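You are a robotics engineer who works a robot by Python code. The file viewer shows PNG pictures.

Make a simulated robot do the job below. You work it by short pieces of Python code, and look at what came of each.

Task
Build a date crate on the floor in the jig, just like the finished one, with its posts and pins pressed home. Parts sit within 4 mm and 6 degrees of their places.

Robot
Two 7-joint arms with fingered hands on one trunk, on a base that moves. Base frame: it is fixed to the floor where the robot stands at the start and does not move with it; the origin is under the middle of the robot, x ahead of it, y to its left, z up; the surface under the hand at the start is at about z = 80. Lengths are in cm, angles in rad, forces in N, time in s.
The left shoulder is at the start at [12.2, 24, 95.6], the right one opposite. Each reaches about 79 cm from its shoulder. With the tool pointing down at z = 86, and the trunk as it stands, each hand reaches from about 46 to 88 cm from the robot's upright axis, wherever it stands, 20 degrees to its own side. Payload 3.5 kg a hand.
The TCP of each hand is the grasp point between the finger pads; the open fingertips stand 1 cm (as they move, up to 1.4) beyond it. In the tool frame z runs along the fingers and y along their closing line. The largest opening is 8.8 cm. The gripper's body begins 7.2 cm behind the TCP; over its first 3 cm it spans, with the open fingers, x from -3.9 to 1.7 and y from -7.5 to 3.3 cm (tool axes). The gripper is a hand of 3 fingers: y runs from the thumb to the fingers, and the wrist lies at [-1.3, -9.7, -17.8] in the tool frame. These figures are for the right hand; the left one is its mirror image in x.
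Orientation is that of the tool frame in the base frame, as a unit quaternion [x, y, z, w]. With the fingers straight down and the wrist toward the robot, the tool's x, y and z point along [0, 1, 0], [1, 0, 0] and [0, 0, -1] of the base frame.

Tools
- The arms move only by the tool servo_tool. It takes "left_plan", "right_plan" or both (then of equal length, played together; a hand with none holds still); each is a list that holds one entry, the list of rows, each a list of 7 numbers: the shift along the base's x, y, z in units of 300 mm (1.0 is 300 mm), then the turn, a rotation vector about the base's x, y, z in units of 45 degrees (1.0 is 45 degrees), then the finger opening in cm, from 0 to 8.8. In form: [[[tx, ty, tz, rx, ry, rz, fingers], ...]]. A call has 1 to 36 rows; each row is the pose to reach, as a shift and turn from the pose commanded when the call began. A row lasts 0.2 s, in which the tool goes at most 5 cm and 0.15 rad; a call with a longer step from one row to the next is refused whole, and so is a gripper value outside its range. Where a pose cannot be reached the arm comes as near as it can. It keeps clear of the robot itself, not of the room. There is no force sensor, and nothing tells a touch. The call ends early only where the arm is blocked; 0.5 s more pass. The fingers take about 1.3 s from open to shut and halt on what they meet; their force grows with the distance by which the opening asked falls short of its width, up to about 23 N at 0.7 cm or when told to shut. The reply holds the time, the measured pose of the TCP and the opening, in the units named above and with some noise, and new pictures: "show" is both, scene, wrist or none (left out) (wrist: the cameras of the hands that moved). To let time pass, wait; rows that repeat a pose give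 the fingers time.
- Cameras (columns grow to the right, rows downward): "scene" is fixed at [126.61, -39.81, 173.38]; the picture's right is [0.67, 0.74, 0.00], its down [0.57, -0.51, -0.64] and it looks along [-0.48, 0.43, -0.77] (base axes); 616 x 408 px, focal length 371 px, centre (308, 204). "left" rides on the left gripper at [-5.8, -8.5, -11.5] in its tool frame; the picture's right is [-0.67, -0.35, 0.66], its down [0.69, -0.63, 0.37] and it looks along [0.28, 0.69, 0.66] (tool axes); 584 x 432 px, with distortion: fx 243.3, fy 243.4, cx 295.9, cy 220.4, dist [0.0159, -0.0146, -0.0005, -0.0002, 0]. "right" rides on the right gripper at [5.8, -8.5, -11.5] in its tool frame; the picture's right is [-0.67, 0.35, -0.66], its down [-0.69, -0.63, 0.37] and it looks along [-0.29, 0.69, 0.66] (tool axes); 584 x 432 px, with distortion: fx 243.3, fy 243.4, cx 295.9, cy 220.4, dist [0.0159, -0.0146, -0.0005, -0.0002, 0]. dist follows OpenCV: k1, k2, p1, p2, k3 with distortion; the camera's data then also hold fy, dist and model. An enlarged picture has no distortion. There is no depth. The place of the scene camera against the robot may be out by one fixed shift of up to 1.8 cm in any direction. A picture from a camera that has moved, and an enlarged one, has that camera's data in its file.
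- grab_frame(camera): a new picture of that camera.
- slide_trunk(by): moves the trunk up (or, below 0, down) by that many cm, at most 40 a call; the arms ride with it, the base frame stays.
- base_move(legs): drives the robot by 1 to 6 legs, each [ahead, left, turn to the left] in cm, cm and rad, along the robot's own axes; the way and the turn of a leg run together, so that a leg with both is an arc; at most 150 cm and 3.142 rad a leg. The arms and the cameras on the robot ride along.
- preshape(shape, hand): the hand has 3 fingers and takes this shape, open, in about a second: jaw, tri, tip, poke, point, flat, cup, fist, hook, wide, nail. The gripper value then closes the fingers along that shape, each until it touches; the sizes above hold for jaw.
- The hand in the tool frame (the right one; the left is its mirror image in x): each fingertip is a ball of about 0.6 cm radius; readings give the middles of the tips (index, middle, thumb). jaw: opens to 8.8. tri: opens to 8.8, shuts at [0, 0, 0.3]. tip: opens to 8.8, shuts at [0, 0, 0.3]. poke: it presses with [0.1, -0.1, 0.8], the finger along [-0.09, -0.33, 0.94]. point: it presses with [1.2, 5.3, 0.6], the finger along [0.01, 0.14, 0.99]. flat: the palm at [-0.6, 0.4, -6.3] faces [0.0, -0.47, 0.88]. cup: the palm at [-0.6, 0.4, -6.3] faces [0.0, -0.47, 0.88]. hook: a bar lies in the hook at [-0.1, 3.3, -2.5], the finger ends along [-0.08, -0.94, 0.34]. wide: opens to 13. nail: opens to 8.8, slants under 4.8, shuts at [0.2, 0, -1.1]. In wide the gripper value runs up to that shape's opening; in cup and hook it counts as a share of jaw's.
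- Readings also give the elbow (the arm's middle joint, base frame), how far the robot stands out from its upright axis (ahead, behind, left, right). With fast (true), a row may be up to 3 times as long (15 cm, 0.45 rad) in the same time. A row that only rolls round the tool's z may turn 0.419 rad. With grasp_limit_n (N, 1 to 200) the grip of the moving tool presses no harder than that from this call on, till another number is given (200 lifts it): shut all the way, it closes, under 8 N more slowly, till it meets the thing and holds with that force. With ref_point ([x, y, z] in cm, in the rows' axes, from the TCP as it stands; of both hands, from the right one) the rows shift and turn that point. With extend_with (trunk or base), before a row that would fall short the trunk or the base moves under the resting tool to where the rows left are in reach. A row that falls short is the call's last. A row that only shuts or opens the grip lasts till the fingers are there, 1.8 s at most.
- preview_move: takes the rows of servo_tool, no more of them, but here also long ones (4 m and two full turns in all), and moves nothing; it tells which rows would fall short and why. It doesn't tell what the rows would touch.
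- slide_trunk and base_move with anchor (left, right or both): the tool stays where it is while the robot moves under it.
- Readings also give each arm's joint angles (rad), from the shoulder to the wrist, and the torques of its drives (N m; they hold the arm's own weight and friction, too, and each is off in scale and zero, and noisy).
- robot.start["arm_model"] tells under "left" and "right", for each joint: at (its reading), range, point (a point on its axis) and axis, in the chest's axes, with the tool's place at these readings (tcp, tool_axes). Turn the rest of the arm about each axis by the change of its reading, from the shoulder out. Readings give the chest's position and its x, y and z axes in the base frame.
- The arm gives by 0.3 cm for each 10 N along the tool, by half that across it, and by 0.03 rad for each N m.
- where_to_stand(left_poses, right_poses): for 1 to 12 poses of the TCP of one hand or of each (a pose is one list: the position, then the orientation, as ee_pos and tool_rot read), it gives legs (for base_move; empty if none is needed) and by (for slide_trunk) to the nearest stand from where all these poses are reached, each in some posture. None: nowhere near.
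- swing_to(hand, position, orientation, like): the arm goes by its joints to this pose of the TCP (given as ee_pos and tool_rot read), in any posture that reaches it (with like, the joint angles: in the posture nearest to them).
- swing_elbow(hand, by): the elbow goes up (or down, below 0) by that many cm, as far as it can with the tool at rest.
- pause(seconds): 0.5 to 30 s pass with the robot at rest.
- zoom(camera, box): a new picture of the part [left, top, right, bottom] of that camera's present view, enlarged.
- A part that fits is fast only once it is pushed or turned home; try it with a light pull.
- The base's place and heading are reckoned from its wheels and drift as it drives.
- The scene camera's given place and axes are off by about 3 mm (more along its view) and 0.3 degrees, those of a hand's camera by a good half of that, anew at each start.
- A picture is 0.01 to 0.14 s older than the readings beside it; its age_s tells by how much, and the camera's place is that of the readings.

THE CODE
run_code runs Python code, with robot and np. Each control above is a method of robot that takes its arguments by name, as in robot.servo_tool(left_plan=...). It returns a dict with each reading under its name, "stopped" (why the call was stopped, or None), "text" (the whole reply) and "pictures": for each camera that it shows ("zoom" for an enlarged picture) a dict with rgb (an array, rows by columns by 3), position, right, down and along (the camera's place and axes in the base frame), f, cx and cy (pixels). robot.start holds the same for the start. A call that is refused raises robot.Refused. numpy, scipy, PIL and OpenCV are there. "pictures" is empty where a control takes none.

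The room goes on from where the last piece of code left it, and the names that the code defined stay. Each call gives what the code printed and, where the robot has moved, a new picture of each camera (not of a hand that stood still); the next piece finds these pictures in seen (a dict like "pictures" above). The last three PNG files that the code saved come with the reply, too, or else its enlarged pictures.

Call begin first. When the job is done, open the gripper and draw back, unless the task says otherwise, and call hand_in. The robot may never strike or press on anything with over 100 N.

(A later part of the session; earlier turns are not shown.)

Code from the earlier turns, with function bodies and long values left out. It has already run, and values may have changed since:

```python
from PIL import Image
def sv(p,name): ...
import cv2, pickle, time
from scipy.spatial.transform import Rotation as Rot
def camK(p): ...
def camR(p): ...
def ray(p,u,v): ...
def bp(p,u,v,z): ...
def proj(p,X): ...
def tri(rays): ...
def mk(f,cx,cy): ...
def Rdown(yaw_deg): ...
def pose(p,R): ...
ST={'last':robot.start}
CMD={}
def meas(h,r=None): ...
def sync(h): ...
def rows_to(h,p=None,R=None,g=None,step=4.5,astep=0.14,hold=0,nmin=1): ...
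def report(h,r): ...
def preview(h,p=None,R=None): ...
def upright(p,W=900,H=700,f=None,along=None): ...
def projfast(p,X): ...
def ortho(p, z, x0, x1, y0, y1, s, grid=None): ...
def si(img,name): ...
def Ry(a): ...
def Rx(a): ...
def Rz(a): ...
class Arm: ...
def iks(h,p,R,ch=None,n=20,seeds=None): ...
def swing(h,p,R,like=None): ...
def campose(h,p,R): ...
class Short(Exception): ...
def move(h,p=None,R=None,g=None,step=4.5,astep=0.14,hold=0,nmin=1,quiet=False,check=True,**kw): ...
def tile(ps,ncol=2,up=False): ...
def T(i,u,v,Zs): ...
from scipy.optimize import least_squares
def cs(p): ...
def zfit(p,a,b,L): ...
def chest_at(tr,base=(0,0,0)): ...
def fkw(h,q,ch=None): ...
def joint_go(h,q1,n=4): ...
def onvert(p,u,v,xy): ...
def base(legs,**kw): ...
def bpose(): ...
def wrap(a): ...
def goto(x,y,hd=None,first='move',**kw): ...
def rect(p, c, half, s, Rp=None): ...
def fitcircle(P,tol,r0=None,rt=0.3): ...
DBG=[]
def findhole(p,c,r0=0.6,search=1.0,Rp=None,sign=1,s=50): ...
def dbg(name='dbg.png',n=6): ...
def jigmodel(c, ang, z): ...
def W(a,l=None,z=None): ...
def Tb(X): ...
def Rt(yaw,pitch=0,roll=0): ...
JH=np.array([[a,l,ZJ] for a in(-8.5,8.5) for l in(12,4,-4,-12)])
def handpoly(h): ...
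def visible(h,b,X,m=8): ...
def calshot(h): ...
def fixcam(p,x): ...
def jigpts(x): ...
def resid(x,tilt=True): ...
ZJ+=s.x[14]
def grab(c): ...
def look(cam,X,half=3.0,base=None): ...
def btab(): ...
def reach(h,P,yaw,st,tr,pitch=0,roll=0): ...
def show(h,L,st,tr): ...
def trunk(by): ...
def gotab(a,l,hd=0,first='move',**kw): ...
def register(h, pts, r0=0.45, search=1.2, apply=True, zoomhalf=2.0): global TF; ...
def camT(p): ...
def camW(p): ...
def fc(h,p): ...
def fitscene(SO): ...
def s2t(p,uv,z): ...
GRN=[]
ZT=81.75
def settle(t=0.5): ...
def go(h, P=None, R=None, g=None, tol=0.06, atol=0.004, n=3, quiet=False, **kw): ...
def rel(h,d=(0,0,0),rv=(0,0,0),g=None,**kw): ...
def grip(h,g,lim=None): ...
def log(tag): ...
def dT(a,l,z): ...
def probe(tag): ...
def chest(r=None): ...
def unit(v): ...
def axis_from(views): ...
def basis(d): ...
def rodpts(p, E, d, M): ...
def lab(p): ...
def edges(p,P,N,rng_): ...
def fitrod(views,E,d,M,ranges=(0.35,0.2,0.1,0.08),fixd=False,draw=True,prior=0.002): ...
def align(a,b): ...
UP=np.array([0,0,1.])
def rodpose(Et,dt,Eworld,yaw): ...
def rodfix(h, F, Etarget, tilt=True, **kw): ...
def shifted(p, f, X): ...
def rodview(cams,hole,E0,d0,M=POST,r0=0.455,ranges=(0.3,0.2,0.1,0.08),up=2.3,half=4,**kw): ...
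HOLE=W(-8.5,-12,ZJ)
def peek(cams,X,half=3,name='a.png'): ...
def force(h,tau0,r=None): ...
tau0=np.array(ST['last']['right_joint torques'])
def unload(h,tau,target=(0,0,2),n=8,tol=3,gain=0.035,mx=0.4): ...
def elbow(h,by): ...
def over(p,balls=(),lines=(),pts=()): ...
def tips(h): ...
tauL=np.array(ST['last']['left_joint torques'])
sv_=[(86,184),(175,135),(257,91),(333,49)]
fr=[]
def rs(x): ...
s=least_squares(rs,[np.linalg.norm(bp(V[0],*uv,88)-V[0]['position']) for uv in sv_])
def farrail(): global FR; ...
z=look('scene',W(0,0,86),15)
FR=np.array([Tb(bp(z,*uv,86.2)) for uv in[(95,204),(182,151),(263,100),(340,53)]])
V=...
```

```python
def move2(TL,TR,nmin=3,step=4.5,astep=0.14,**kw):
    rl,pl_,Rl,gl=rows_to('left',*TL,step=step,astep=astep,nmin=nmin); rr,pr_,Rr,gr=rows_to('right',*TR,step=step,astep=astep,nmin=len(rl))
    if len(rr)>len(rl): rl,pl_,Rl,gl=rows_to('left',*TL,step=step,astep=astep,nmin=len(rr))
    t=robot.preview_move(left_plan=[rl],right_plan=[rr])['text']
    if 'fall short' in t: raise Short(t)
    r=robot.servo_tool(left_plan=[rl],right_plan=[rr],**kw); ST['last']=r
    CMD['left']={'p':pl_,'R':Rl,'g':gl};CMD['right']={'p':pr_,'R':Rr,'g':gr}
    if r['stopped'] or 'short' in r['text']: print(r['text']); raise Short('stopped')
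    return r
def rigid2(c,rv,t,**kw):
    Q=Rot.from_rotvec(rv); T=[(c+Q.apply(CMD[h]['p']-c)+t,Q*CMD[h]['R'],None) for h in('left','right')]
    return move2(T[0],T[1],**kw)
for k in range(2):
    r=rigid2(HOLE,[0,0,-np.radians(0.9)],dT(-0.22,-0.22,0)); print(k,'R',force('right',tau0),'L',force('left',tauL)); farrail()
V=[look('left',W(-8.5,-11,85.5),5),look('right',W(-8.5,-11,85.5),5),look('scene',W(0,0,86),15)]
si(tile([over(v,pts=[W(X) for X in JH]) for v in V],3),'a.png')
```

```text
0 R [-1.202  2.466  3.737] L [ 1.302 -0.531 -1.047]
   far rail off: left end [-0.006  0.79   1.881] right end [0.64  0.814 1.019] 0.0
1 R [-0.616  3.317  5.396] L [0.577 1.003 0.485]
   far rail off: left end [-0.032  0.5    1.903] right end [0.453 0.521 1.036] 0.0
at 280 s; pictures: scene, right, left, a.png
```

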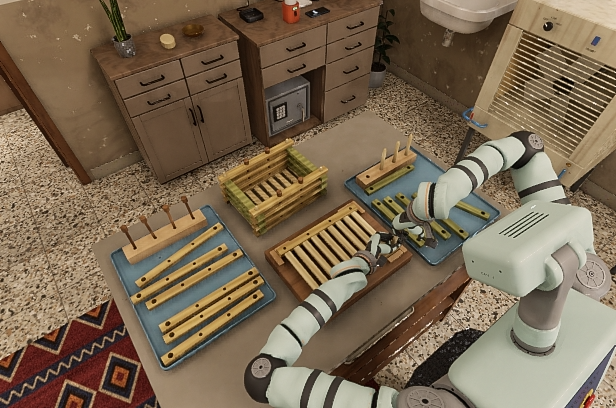

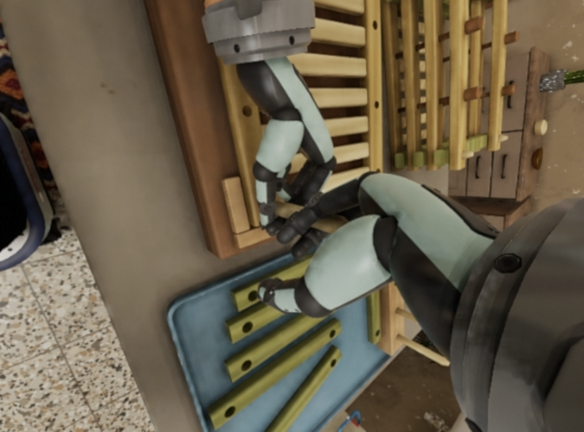

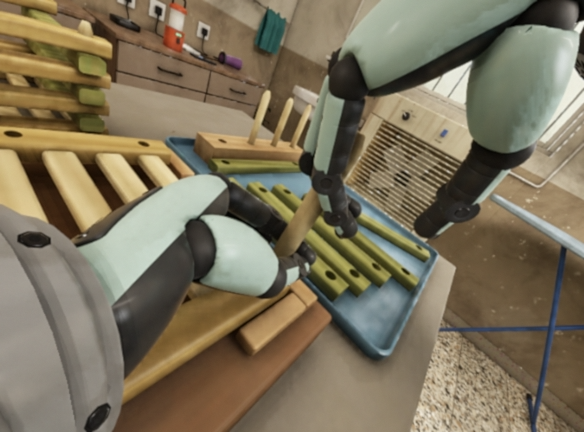

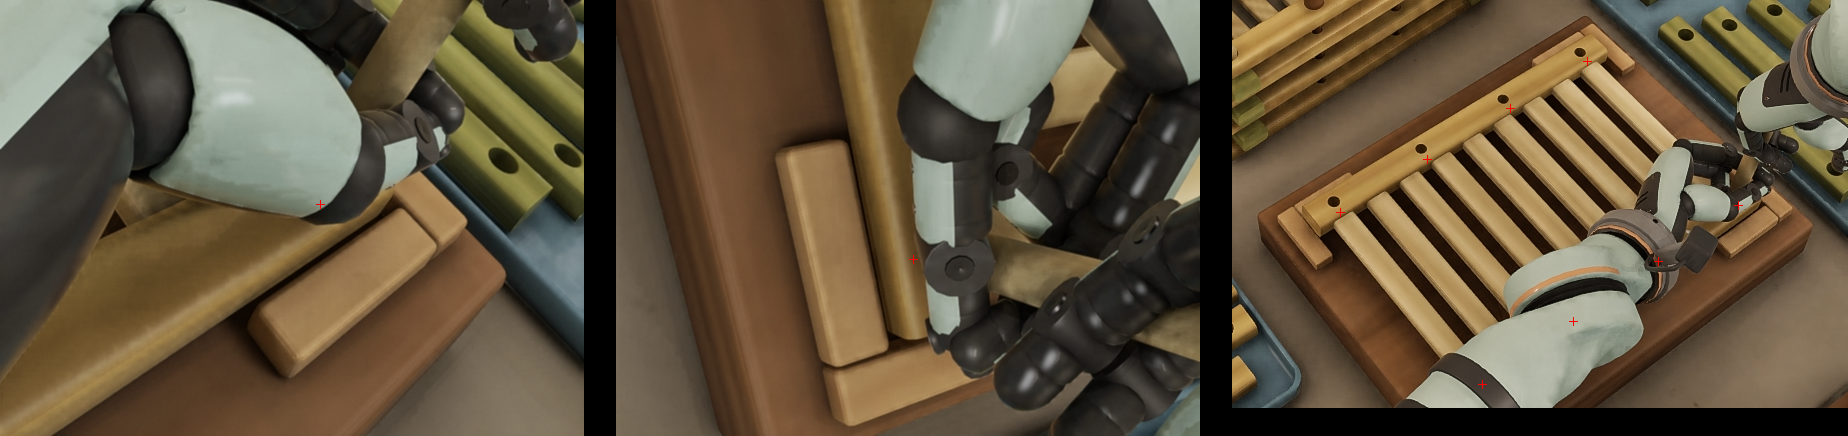

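```python
for k in range(3):
    r=rigid2(HOLE,[0,0,-np.radians(0.8)],dT(-0.06,-0.04,0)); print(k,'R',force('right',tau0),'L',force('left',tauL)); farrail()
    if FR[0][2]<ZJ+0.5 or abs(FR[0][0]-FR[3][0])<0.06: break
V=[look('left',W(-8.5,-11,85.5),5),look('right',W(-8.5,-11,85.5),5),look('scene',W(0,0,86),15)]
si(tile([over(v,pts=[W(X) for X in JH]) for v in V],3),'a.png')
```

```text
0 R [1.273 0.74  3.762] L [-0.555 -0.381 -0.798]
   far rail off: left end [-0.025  0.31   1.369] right end [0.231 0.329 0.449] 0.0
1 R [1.405 2.409 5.735] L [ 0.228 -0.701 -0.281]
   far rail off: left end [0.005 0.253 1.528] right end [0.245 0.27  0.662] 0.0
2 R [0.665 2.537 3.225] L [ 1.243 -0.074 -0.14 ]
   far rail off: left end [0.014 0.228 1.638] right end [0.25  0.244 0.772] 0.0
at 282 s; pictures: scene, a.png
```

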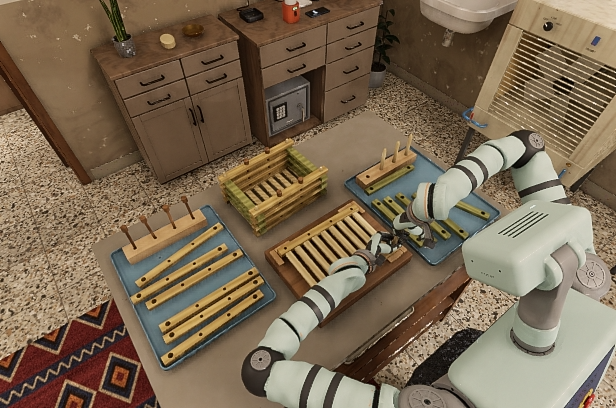

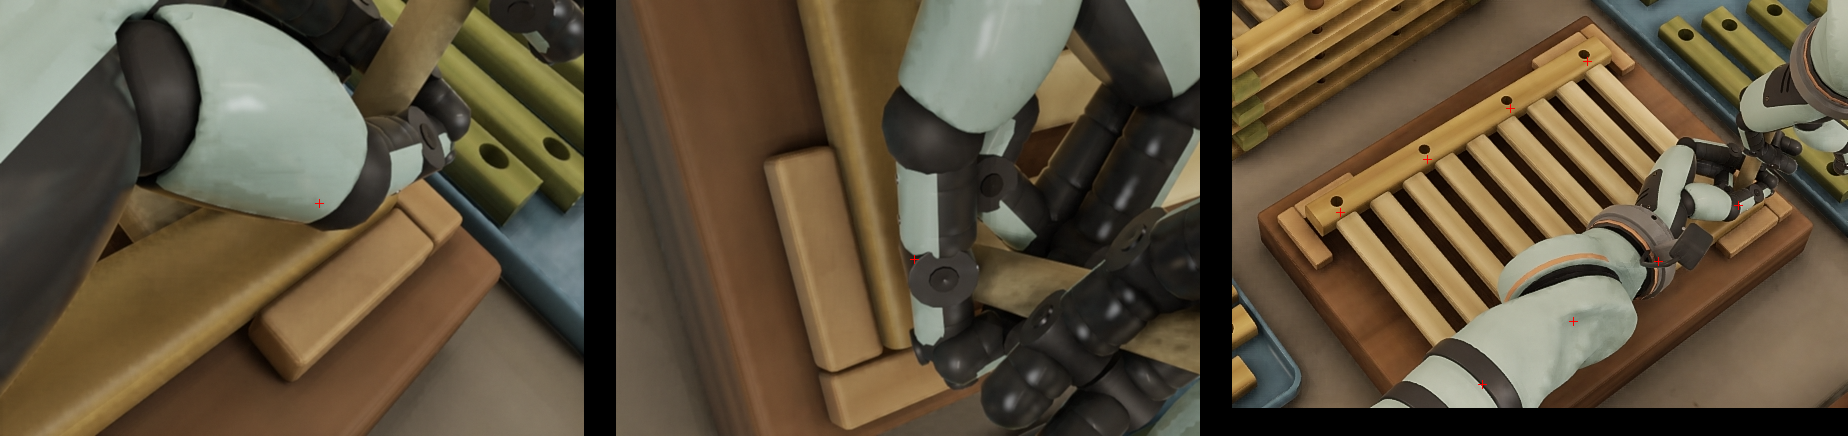

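```python
grip('left',2.0); farrail()
grip('left',4.0); farrail(); print('R',force('right',tau0))
c=CMD['left']; move('left',c['p']-c['R'].apply([0,0,7])+[0,0,1],step=1.0)
r=move('left',W(-5,8,98),Rt(-50,0,-25),step=2,astep=0.08); print(r['left_joint angles'],Tb(r['left_elbow']))
r=move('left',W(-3,16,98),Rt(-60),step=2,astep=0.08); print(r['left_joint angles'],Tb(r['left_elbow']))
farrail()
V=[look('left',W(-8.5,12,85.5),4),look('left',W(-8.5,-12,87),6),look('right',W(-8.5,12,85.5),4)]
si(tile([over(v,pts=[W(X) for X in JH]) for v in V],3),'a.png')
```

```text
left grip 1.96 [[0.04, 1.56, 0.3], [0.75, -0.27, -4.04], [0.05, -1.61, 0.27]]
   far rail off: left end [0.054 0.041 0.882] right end [0.271 0.044 0.641] 0.0
left grip 3.95 [[-0.02, 2.54, 0.38], [0.75, -0.27, -4.04], [0.01, -2.66, 0.21]]
   far rail off: left end [0.074 0.029 0.847] right end [0.279 0.03  0.633] 0.0
R [1.272 1.479 3.12 ]
left t=286.4 pos=[96.21 10.07 91.79] err=[ 0.214 -0.12  -0.073] roterr=[0.001 0.002 0.005] grip=4.01 stopped=None
left t=289.1 pos=[93.86 -5.27 98.02] err=[ 0.088 -0.157  0.02 ] roterr=[0.    0.001 0.001] grip=4.0 stopped=None
[1.613, 1.377, -0.84, 1.873, 2.508, -1.356, 0.557] [-23.942  42.862 104.87 ]
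left t=291.4 pos=[ 91.57 -12.92  97.87] err=[ 0.219  0.076 -0.13 ] roterr=[ 0.002  0.    -0.001] grip=4.0 stopped=None
[1.562, 1.511, -0.771, 1.904, 2.393, -1.445, 0.206] [-27.782  45.032 106.26 ]
   far rail off: left end [  8.886  -5.902 -13.718] right end [ 3.774 -3.751 -5.607] 0.4962
at 291 s; pictures: scene, left, a.png
```

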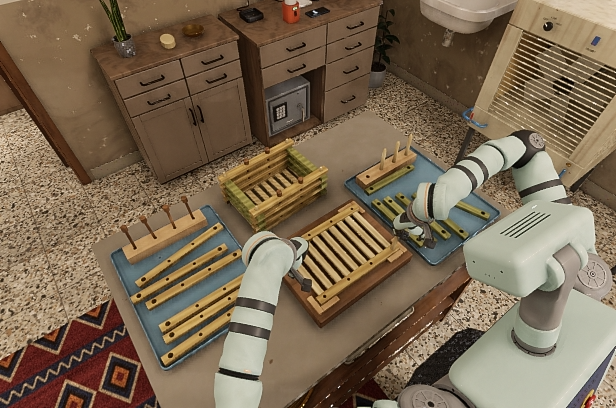

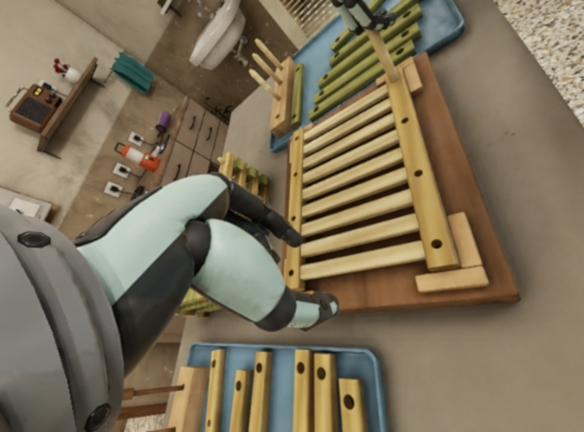

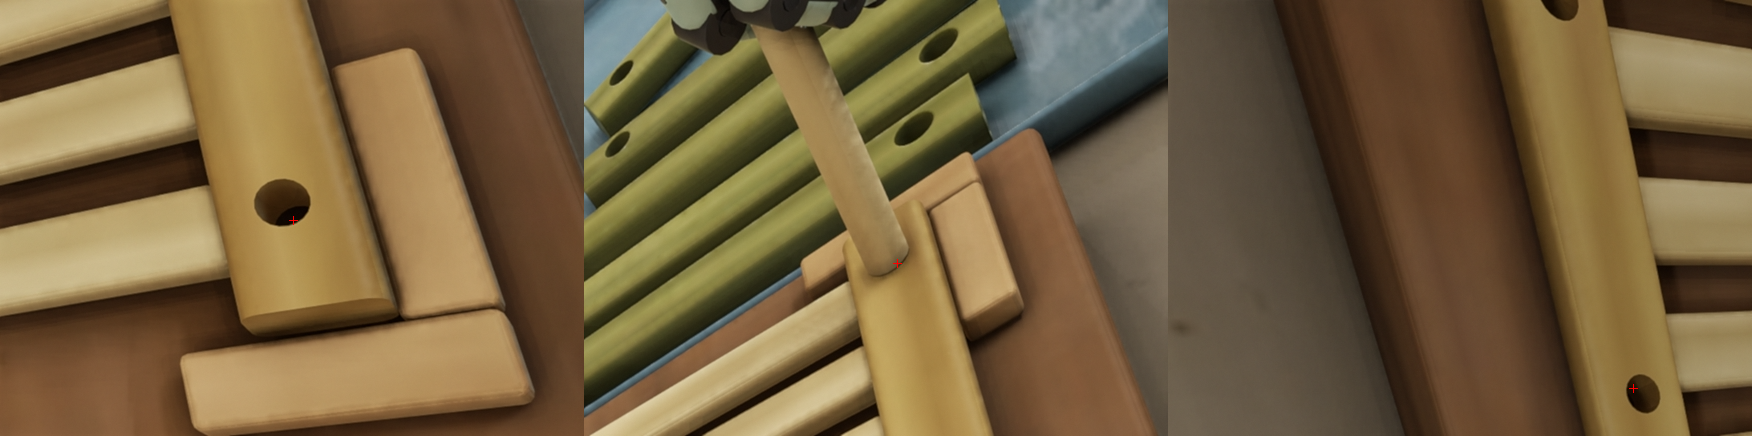

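```python
move('left',W(-2,22,100),Rt(-45))
FR=JH[4:]+[0.1,0,0.7]; farrail()
for k in range(3):
    rel('right',dT(0.15,0.03,0),nmin=2,quiet=True); print('R',force('right',tau0)); farrail()
    if FR[:,2].max()<ZJ+0.12: break
ST['last']=robot.preshape(shape='point',hand='left'); settle(0.7); print(ST['last']['left_fingertips'])
p,R=meas('right'); print('post top in tool',R.inv().apply(HOLE+[0,0,10.6]-p),'axis',R.inv().apply(UP))
V=[look('left',p+[0,0,1.5],4),look('right',meas('left')[0]+[0,0,2],6),look('scene',meas('left')[0]+[0,0,2],6)]
si(tile(V,3),'a.png')
```

```text
left t=292.3 pos=[ 90.23 -18.87  99.99] err=[ 0.196  0.065 -0.01 ] roterr=[ 0.004 -0.     0.002] grip=4.0 stopped=None
   far rail off: left end [0.022 0.057 0.986] right end [0.243 0.059 0.719] 0.0
R [1.198 1.706 3.156]
   far rail off: left end [0.093 0.027 0.562] right end [0.293 0.028 0.407] 0.0001
R [0.156 2.431 1.395]
   far rail off: left end [0.014 0.089 0.352] right end [0.253 0.091 0.308] 0.0001
R [0.141 3.054 2.894]
   far rail off: left end [0.085 0.051 0.149] right end [0.291 0.052 0.162] 0.0
[[-1.09, 5.37, -0.05], [0.85, -0.63, -4.85], [-1.53, 2.57, -2.29]]
post top in tool [-0.194  2.126 -4.067] axis [-0.28  -0.417 -0.865]
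at 297 s; pictures: scene, right, left, a.png
```

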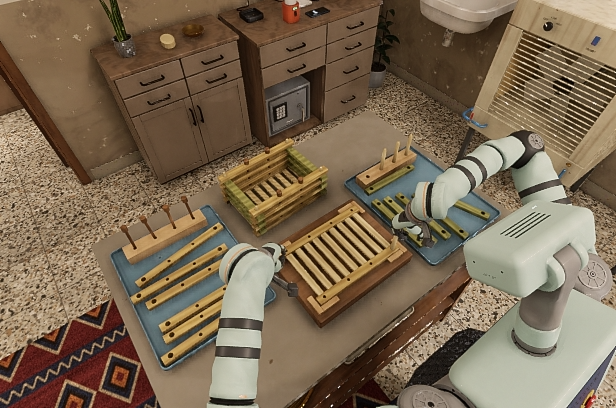

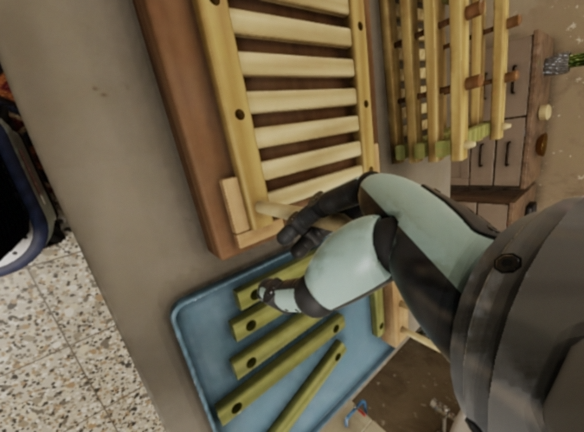

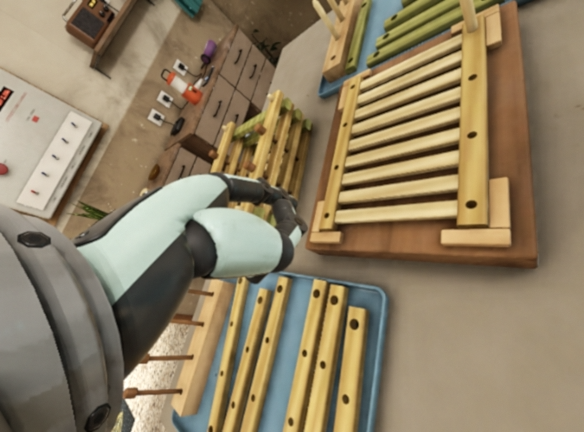

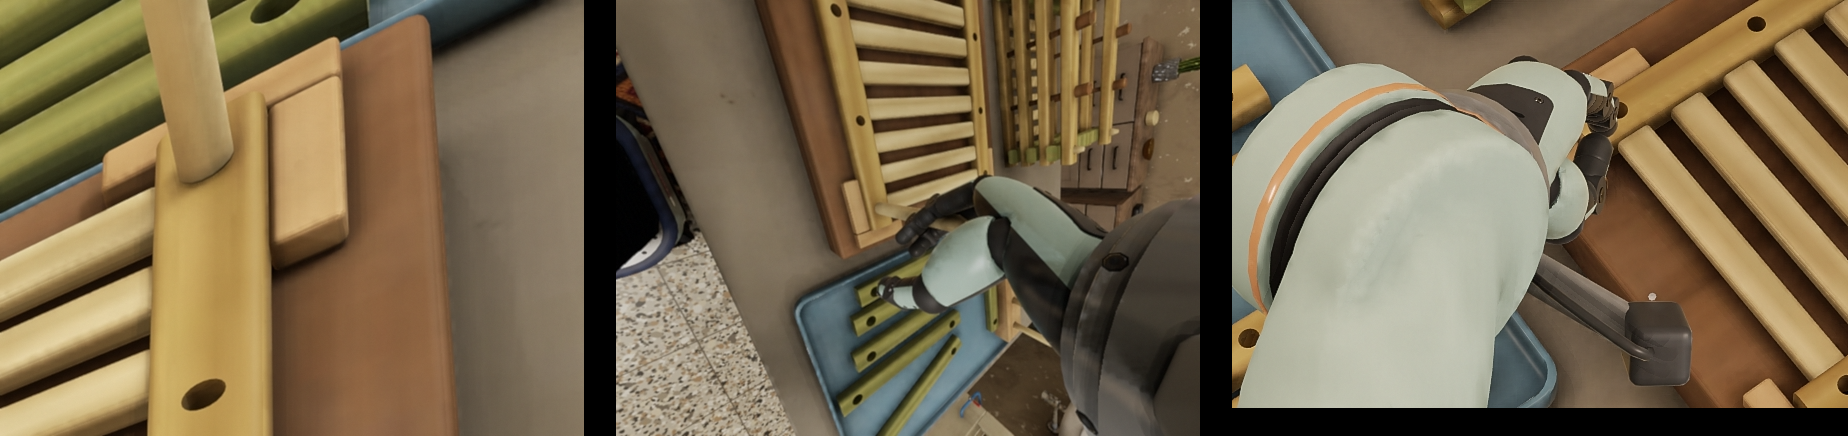

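```python
ST['last']=robot.preshape(shape='poke',hand='left')
for P,R in [(W(6,2,97),Rt(-105,-15)),(W(6,2,97),Rt(-100))]:
    t=preview('left',P,R); print(t)
    if t.startswith('every'):
        r=move('left',P,R,step=3,astep=0.1); break
print(r['left_joint angles'])
p,R=meas('right'); X=p+R.apply([0,2.5,-2])
V=[look('left',X,3.5),look('right',X,3.5),look('scene',X,3)]
L=[[W(-8.3,-12,ZJ),W(-8.3,-12,ZJ+10.6)]]
si(tile(V+[over(v,tips('right'),L) for v in V],3),'a.png')
```

```text
every row is in reach
left fingertips at the last pose, as now bent (base frame): [[83.5, 1.8, 96.4], [82.7, 2.4, 100.6], [84.5, 2.0, 99.9]]
left t=301.1 pos=[83.26  1.36 96.72] err=[ 0.155 -0.101 -0.28 ] roterr=[-0.002 -0.009 -0.   ] grip=0.02 stopped=None
[1.939, 0.702, -0.967, 1.045, 2.594, -2.135, -0.23]
at 301 s; pictures: scene, left, a.png
```

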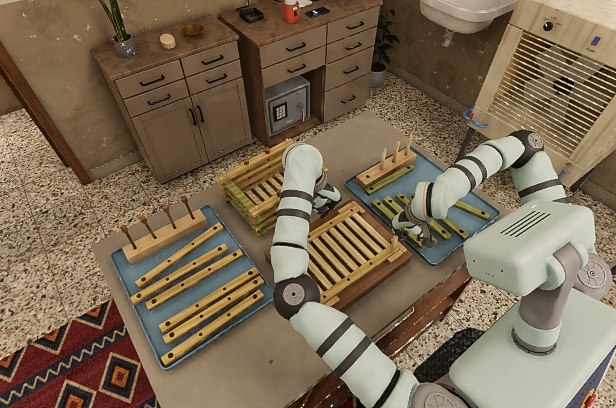

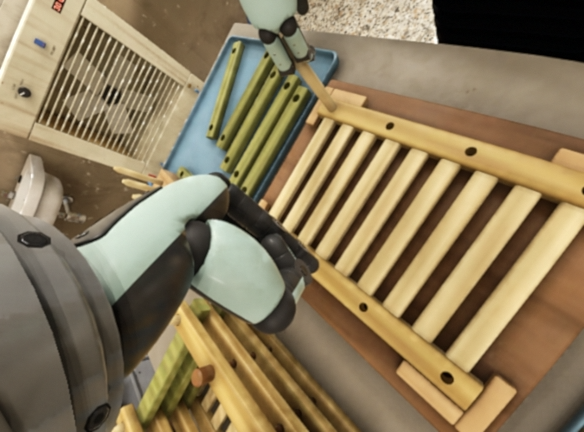

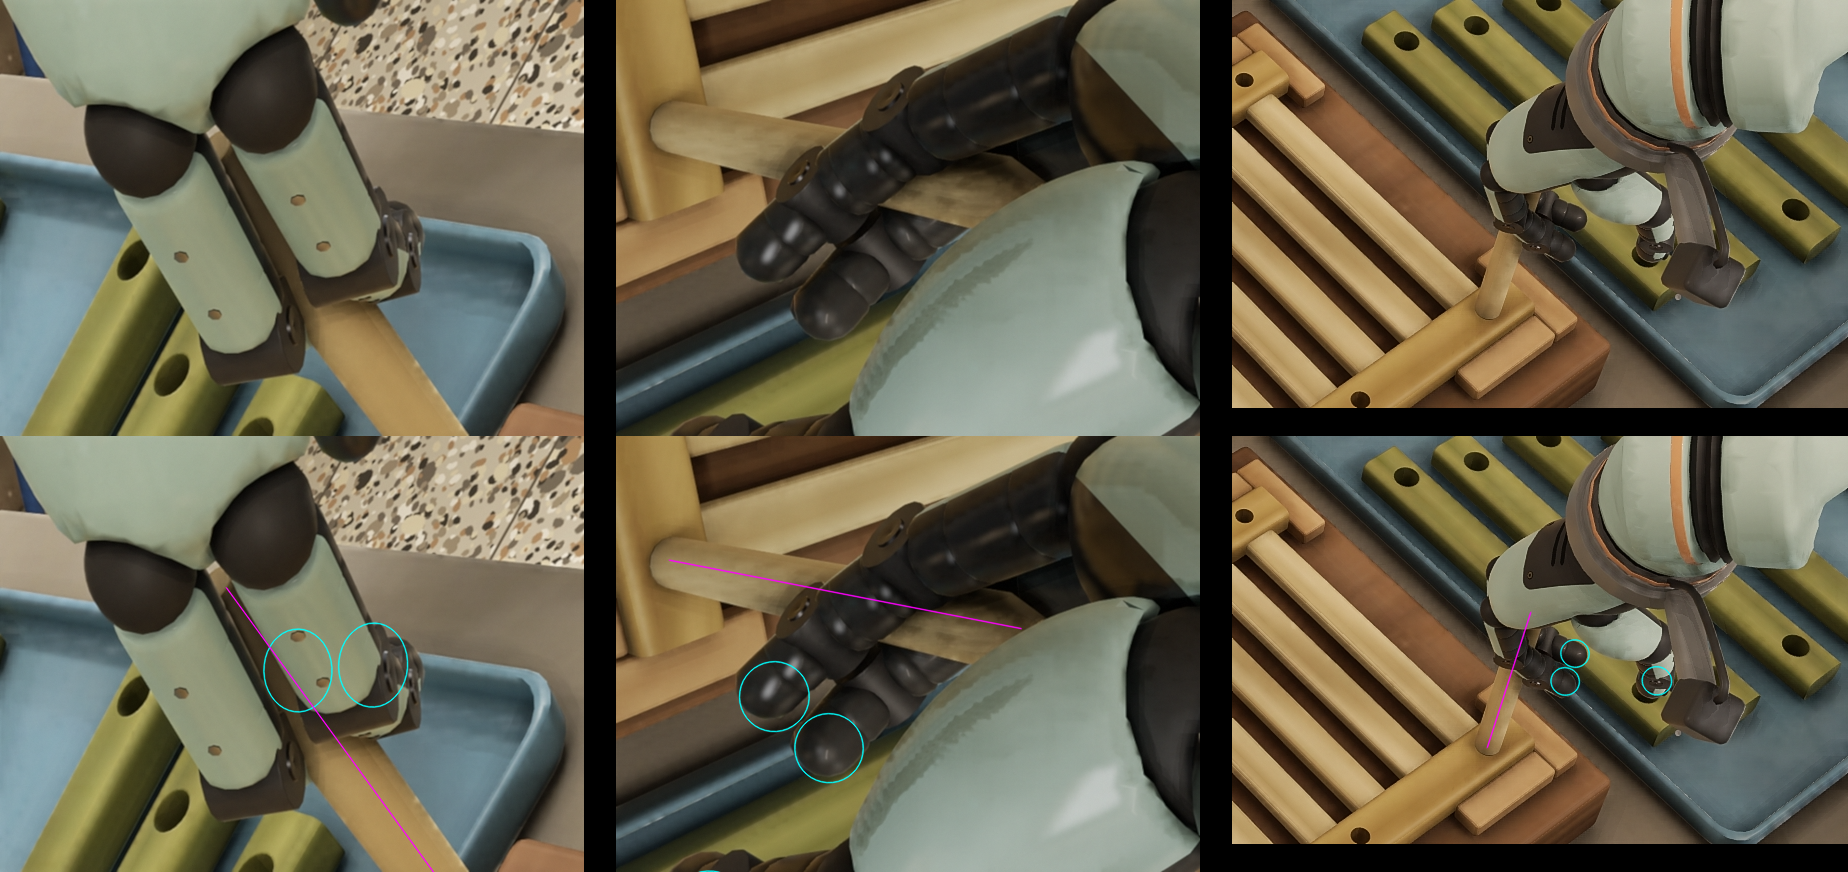

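```python
def touch(h,F=8,dz=0.25,n=10,tau=None):
    tau=np.array(ST['last'][h+'_joint torques']) if tau is None else tau
    for k in range(n):
        rel(h,(0,0,-dz),step=0.15,quiet=True,check=False); Fo=force(h,tau)
        if Fo[2]>F: break
    print(h,'touch cmd z',round(CMD[h]['p'][2],2),'meas',ST['last'][h+'_ee_pos'][2],Fo); return tau
move('left',W(-6,3,93),Rt(-80),step=3,astep=0.1)
move('left',W(-8.3,-0.8,87.3),Rt(-80),step=1.5)
tauL=touch('left',10)
print('R',force('right',tau0))
def rock(h,c,axis,amp,dz,cycles=1,astep=0.12):
    C=CMD[h]; n=int(np.ceil(amp/astep)); seq=list(np.r_[np.arange(1,n+1),np.arange(n-1,-n-1,-1),np.arange(-n+1,1)]/n)*cycles; rows=[]
    for i,a in enumerate(seq):
        Q=Rot.from_rotvec(np.array(axis)*amp*a); d=c+Q.apply(C['p']-c)-C['p']+[0,0,dz*(i+1)/len(seq)]
        rows.append([float(x) for x in(*(d/30),*(Q.as_rotvec()/(np.pi/4)),C['g'])])
    t=robot.preview_move(**{h+'_plan':[rows]})['text']
    if not t.startswith('every'): raise Short(t)
    r=robot.servo_tool(**{h+'_plan':[rows]}); ST['last']=r; C['p']=C['p']+[0,0,dz]
    if r['stopped']: print(r['text']); raise Short('stopped')
    return r
PC=W(-8.3,-12,92.5)
ims=[look('left',HOLE+[0,0,5],6)]
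rel('right',(0,0,0.3),nmin=2,quiet=True); print('R',CMD['right']['p'][2],force('right',tau0),'L',force('left',tauL))
for k in range(2):
    r=rock('right',PC,UP,0.3,0.1); print('R',CMD['right']['p'][2],r['right_ee_pos'][2],force('right',tau0),'L',force('left',tauL))
    ims.append(look('left',HOLE+[0,0,5],6))
si(tile(ims,3),'a.png')
```

```text
left t=302.8 pos=[95.33 -0.18 93.04] err=[ 0.295 -0.007  0.04 ] roterr=[-0.004 -0.    -0.001] grip=0.02 stopped=None
left t=304.3 pos=[97.95  3.56 87.29] err=[ 0.417  0.06  -0.01 ] roterr=[ 0.    -0.002 -0.001] grip=0.02 stopped=None
left touch cmd z 85.8 meas 86.41 [ 2.279  1.354 16.302]
R [-0.806  1.457  3.69 ]
R 93.70105385239833 [-1.167  0.621 -4.778] L [ 1.74  -1.013 14.26 ]
R 93.80105385239833 93.87 [-1.355 -1.748  2.213] L [ 0.228  5.775 15.826]
R 93.90105385239832 93.94 [-1.019 -0.651  0.371] L [ 0.173  6.711 16.596]
at 316 s; pictures: scene, right, left, a.png
```

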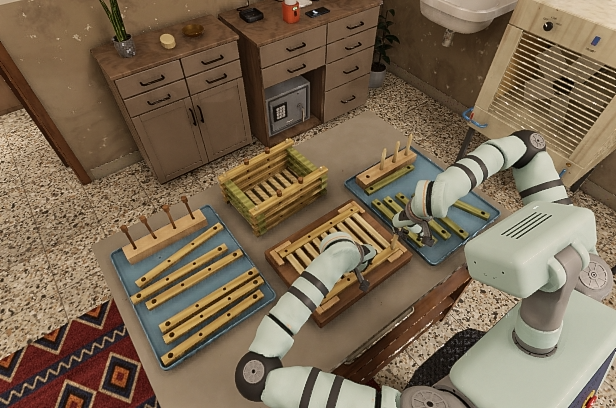

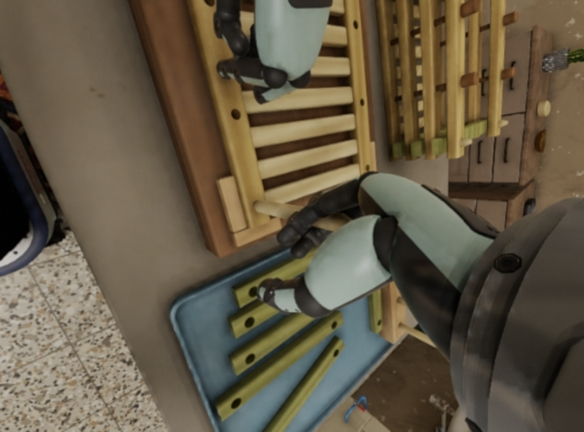

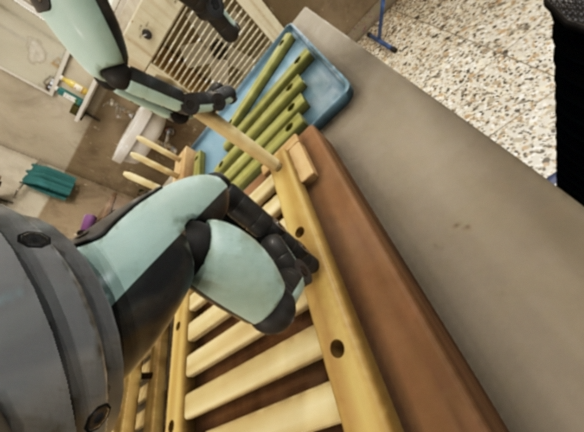

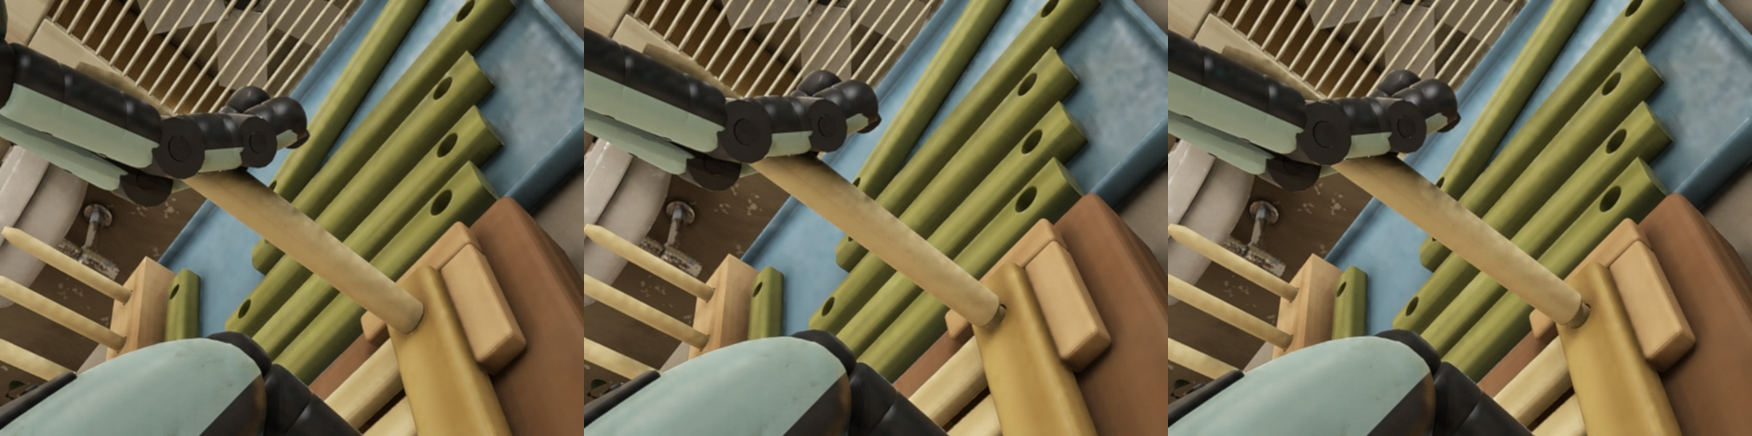

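```python
touch('right',9,dz=0.2,tau=tau0)
unload('right',tau0,target=(0,0,7),tol=2.5,n=4)
ims=[look('left',HOLE+[0,0,5],6)]
r=robot.preshape(shape='cup',hand='right'); ST['last']=r; print(r['stopped'],r['right_fingertips'],force('right',tau0),'L',force('left',tauL))
CMD['right']['g']=8.8
r=settle(0.7); print(r['right_fingertips'],force('right',tau0),'L',force('left',tauL))
ims+=[look('left',HOLE+[0,0,5],6),look('scene',HOLE+[0,0,5],6)]
si(tile(ims,3),'a.png')
```

```text
right touch cmd z 92.9 meas 93.25 [ 0.435  2.385 12.819]
  F [ 0.435  2.385 12.819]
  F [-1.46  -1.006  8.918]
  F [-0.6    0.024  7.646]
None [[1.58, 7.73, -1.8], [-0.78, 8.75, -1.47], [4.72, 3.1, -2.79]] [-0.501 -0.899  0.668] L [-1.673  3.791 15.702]
[[1.65, 8.3, -2.38], [-0.75, 9.0, -1.73], [4.45, 3.41, -2.9]] [-0.629 -1.98   1.957] L [-1.055  5.06  15.693]
at 324 s; pictures: scene, right, a.png
```

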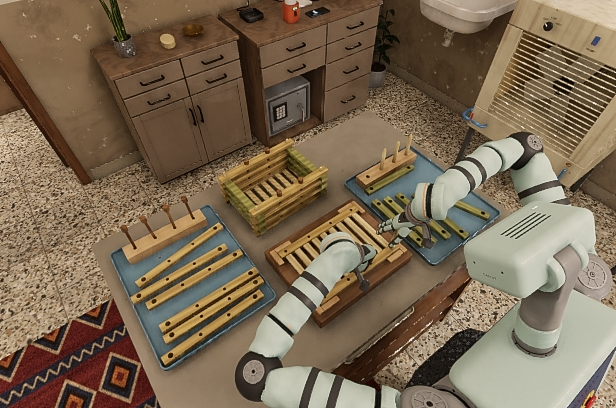

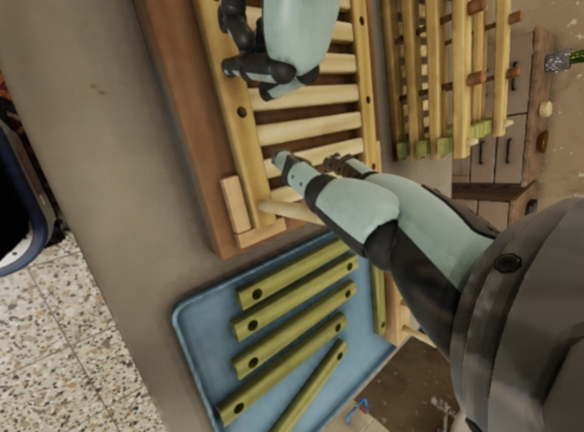

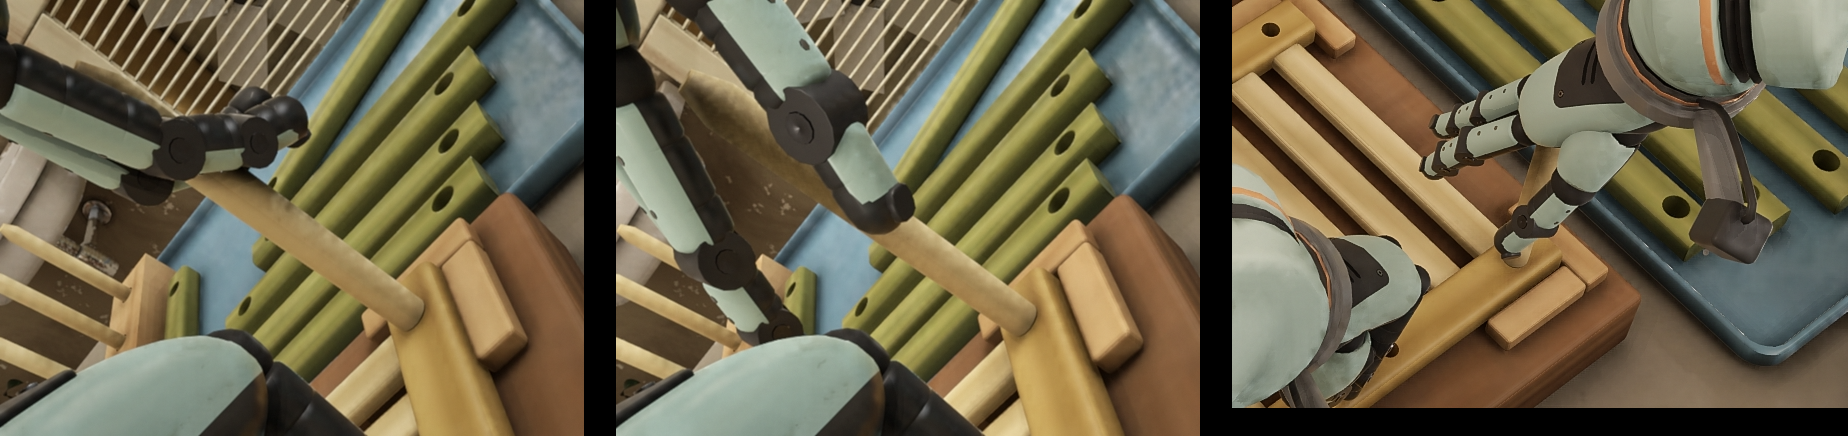

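```python
rel('right',(0,0,9),step=1.5)
rel('left',(0,0,6),step=1.5)
move('left',W(-3,22,100),Rt(-60))
move('right',W(0,-24,106),Rt(20),step=3,astep=0.1)
ST['last']=robot.preshape(shape='tip',hand='right'); CMD['right']['g']=8.8
def floorpose(cam='scene',idx=range(8),z=None):
    b=grab(cam);A=[];B=[]
    for i in idx:
        Xw=W(JH[i]+[0,0,(z or 0)])
        if visible(cam,b,Xw):
            f=findhole(look(cam,Xw,2,b),Xw,0.45,0.7)
            if f['q']>0.9 and abs(f['r']/0.45-1)<0.1: print(cam,i,Tb(f['X'])-JH[i],round(f['r'],3))
    DBG.clear()
floorpose('scene');floorpose('right');floorpose('left')
V=peek(('left','right','scene'),W(-8.5,-12,90),7)
```

```text
right t=325.9 pos=[101.41  16.6  102.23] err=[ 0.139 -0.078  0.058] roterr=[-0.001  0.003 -0.002] grip=5.74 stopped=None
left t=327.3 pos=[97.79  3.47 91.88] err=[ 0.257 -0.03   0.08 ] roterr=[-0.002 -0.    -0.001] grip=0.02 stopped=None
left t=329.6 pos=[ 91.1  -19.19  99.97] err=[ 0.067 -0.202 -0.03 ] roterr=[ 0.001 -0.004 -0.001] grip=0.02 stopped=None
right t=331.9 pos=[ 90.52  27.17 105.96] err=[ 0.046  0.063 -0.04 ] roterr=[-0.     0.003 -0.005] grip=5.74 stopped=None
scene 0 [ 0.091 -0.092  0.   ] 0.457
scene 1 [ 0.216 -0.084  0.   ] 0.437
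scene 2 [ 0.347 -0.086  0.   ] 0.435
scene 5 [0.218 0.177 0.   ] 0.436
scene 6 [0.348 0.18  0.   ] 0.437
scene 7 [0.479 0.177 0.   ] 0.456
right 4 [-0.05  0.11  0.  ] 0.454
right 5 [0.095 0.134 0.   ] 0.437
right 6 [0.227 0.144 0.   ] 0.438
right 7 [0.364 0.145 0.   ] 0.458
left 0 [0.126 0.003 0.   ] 0.459
left 1 [0.248 0.007 0.   ] 0.438
left 2 [0.358 0.003 0.   ] 0.438
left 4 [0.058 0.222 0.   ] 0.455
left 5 [0.186 0.238 0.   ] 0.434
left 6 [0.334 0.212 0.   ] 0.434
left 7 [0.469 0.189 0.   ] 0.453
at 333 s; pictures: scene, right, left, a.png
```

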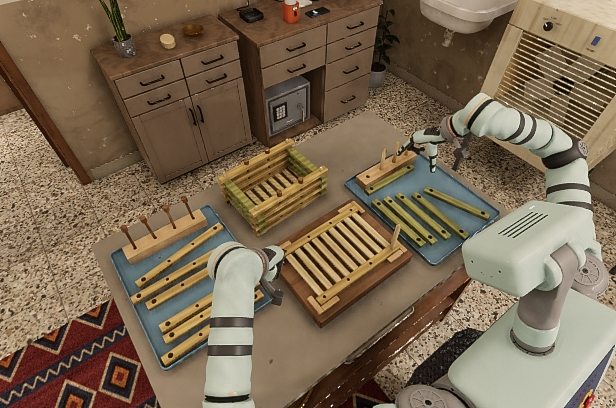

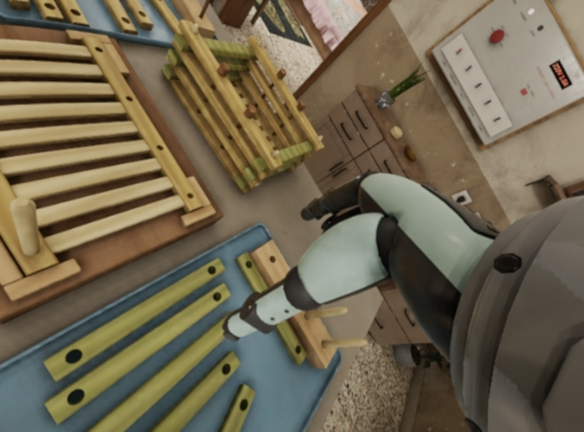

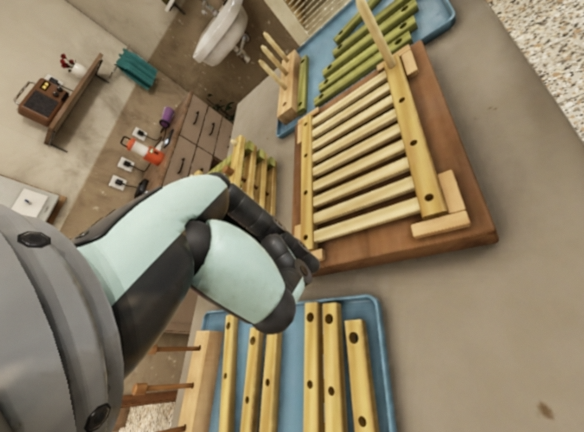

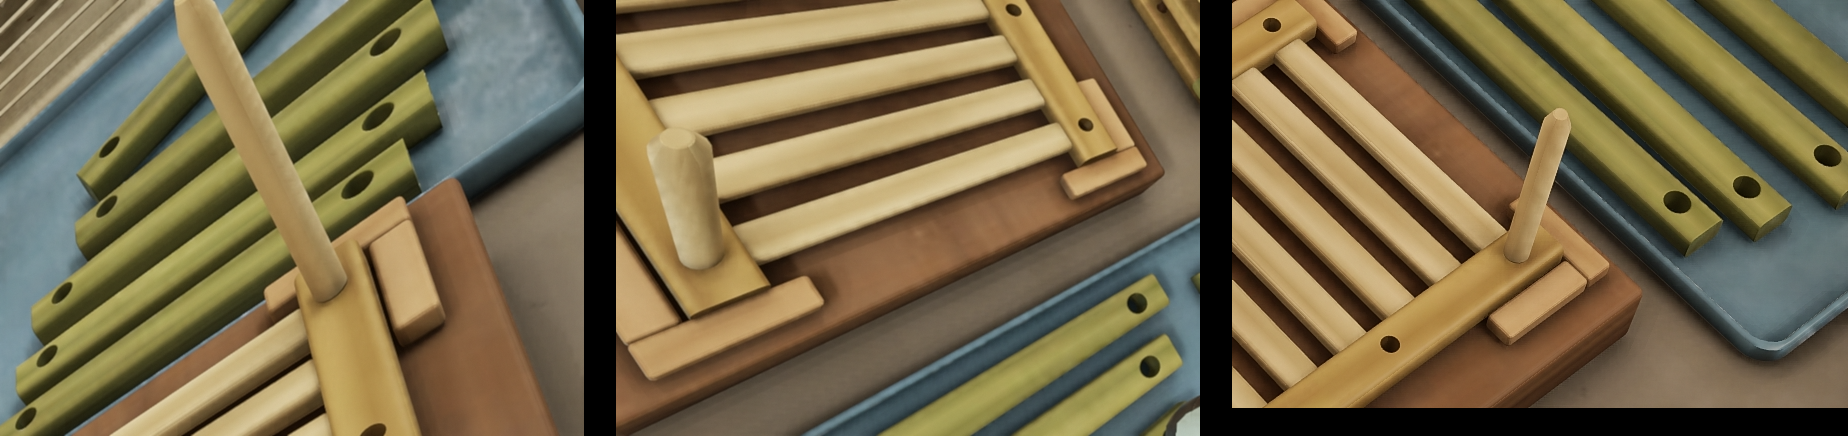

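```python
old=np.array(Image.open('jig.png').convert('RGB')); new=robot.zoom(camera='scene',box=[255,190,425,335])['pictures']['zoom']['rgb']
g0=cv2.cvtColor(old,cv2.COLOR_RGB2GRAY);g1=cv2.cvtColor(new,cv2.COLOR_RGB2GRAY)
si(cv2.resize(np.dstack([g0,g1,g1]),None,fx=2,fy=2,interpolation=cv2.INTER_CUBIC),'a.png')
```

```text
at 333 s; pictures: a.png
```

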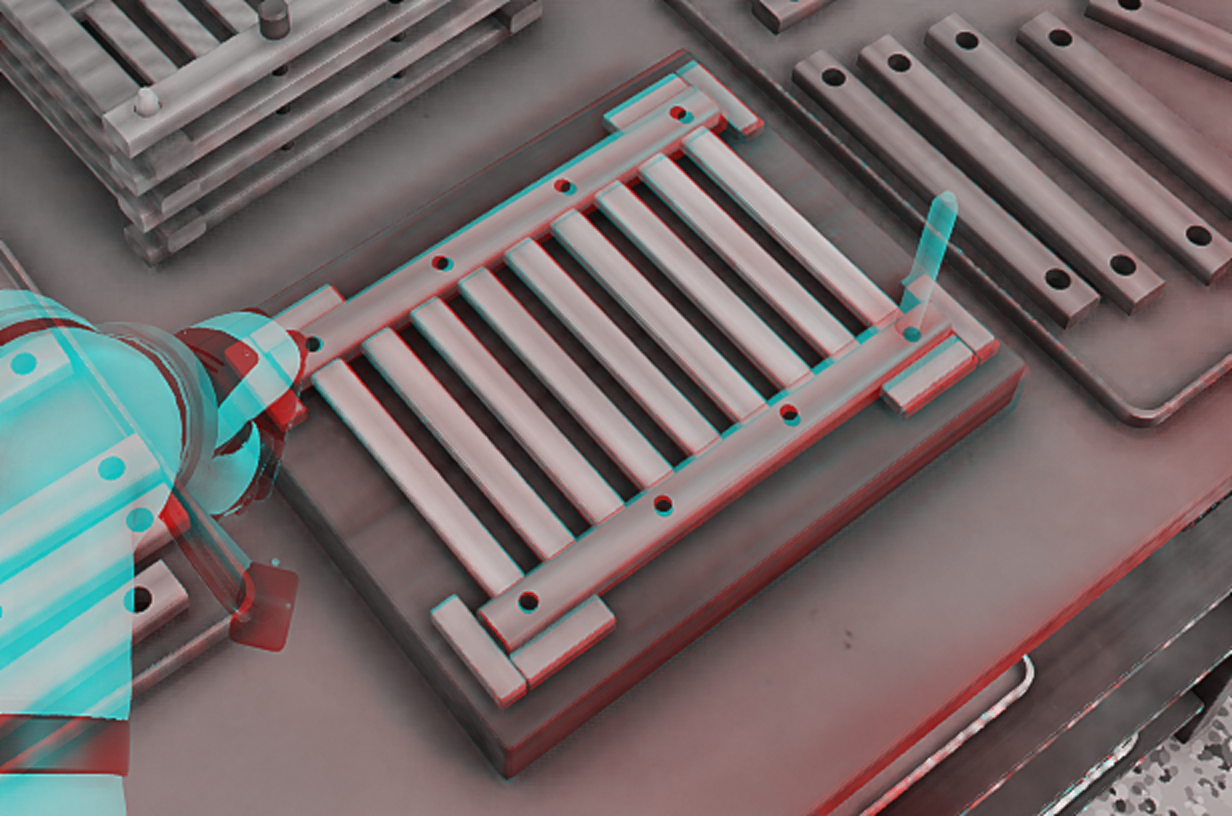

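```python
JH0=JH.copy()
def fit2d(A,B):
    A=np.array(A)[:,:2];B=np.array(B)[:,:2]; a=A-A.mean(0);b=B-B.mean(0)
    t=np.arctan2((a[:,0]*b[:,1]-a[:,1]*b[:,0]).sum(),(a*b).sum()); M=np.array([[np.cos(t),-np.sin(t)],[np.sin(t),np.cos(t)]]); c=B.mean(0)-M@A.mean(0)
    return c,t,M,np.abs(A@M.T+c-B).max()
FL=np.zeros(3)
def updfloor(idx=range(8),dz=0,r0=0.447):
    global JH,FL
    b=grab('scene');A=[];B=[]
    for i in idx:
        Xw=W(JH[i]+[0,0,dz]); f=findhole(look('scene',Xw,2,b),Xw,r0,0.7)
        if f['q']>0.93 and abs(f['r']/r0-1)<0.06: A.append(JH0[i]);B.append(Tb(f['X']))
    DBG.clear()
    if len(A)<2: print('floor: too few holes'); return
    c,t,M,e=fit2d(A,B); FL=np.array([*c,np.degrees(t)]); JH=JH0.copy(); JH[:,:2]=JH0[:,:2]@M.T+c; print('floor',FL,'n',len(A),'res',round(e,3))
updfloor([0,1,2,5,6,7])
# green slats by the scene camera
def slatholes(hs,z,r0=0.665,cam='scene',b=None,search=0.9):
    b=b or grab(cam); out=[]
    for X in hs:
        Xw=W(X[0],X[1],z); f=findhole(look(cam,Xw,2,b),Xw,r0,search); out.append((Tb(f['X']),f['r'],f['q']))
    DBG.clear(); return out
move('right',W(-2,-50,108),Rt(0))
GRN=[np.array([x[0] for x in slatholes([Tb(bp(grab('scene'),*proj(grab('scene'),W(X))[0],ZT)) for X in g],ZT)]) for g in GRN]
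for g in GRN: print(g.ravel(),np.linalg.norm(g[0]-g[1]))
HH=slatholes([[17.6,-26.89]],83.33); print(HH)
```

```text
floor [0.283 0.045 0.908] n 6 res 0.007
right t=335.2 pos=[ 93.96  53.06 108.02] err=[0.111 0.096 0.02 ] roterr=[-0.001 -0.001 -0.002] grip=8.57 stopped=None
[ 13.859 -25.326  81.75   13.495 -42.336  81.75 ] 17.013598720083113
[  7.712 -22.775  81.75   -9.297 -22.727  81.75 ] 17.00856804635037
[  6.29  -26.514  81.75  -10.722 -26.155  81.75 ] 17.015522798393718
[  5.187 -30.832  81.75  -11.823 -30.838  81.75 ] 17.010122502976653
[  2.141 -35.297  81.75  -14.873 -35.28   81.75 ] 17.013567622355595
[  1.656 -40.596  81.75  -14.366 -46.315  81.75 ] 17.011420426767426
[(array([ 17.639, -26.873,  83.33 ]), np.float64(0.684271700605652), np.float64(1.0))]
at 335 s; pictures: scene, right, 1105_zoom.png, 1106_zoom.png, 1108_zoom.png
```

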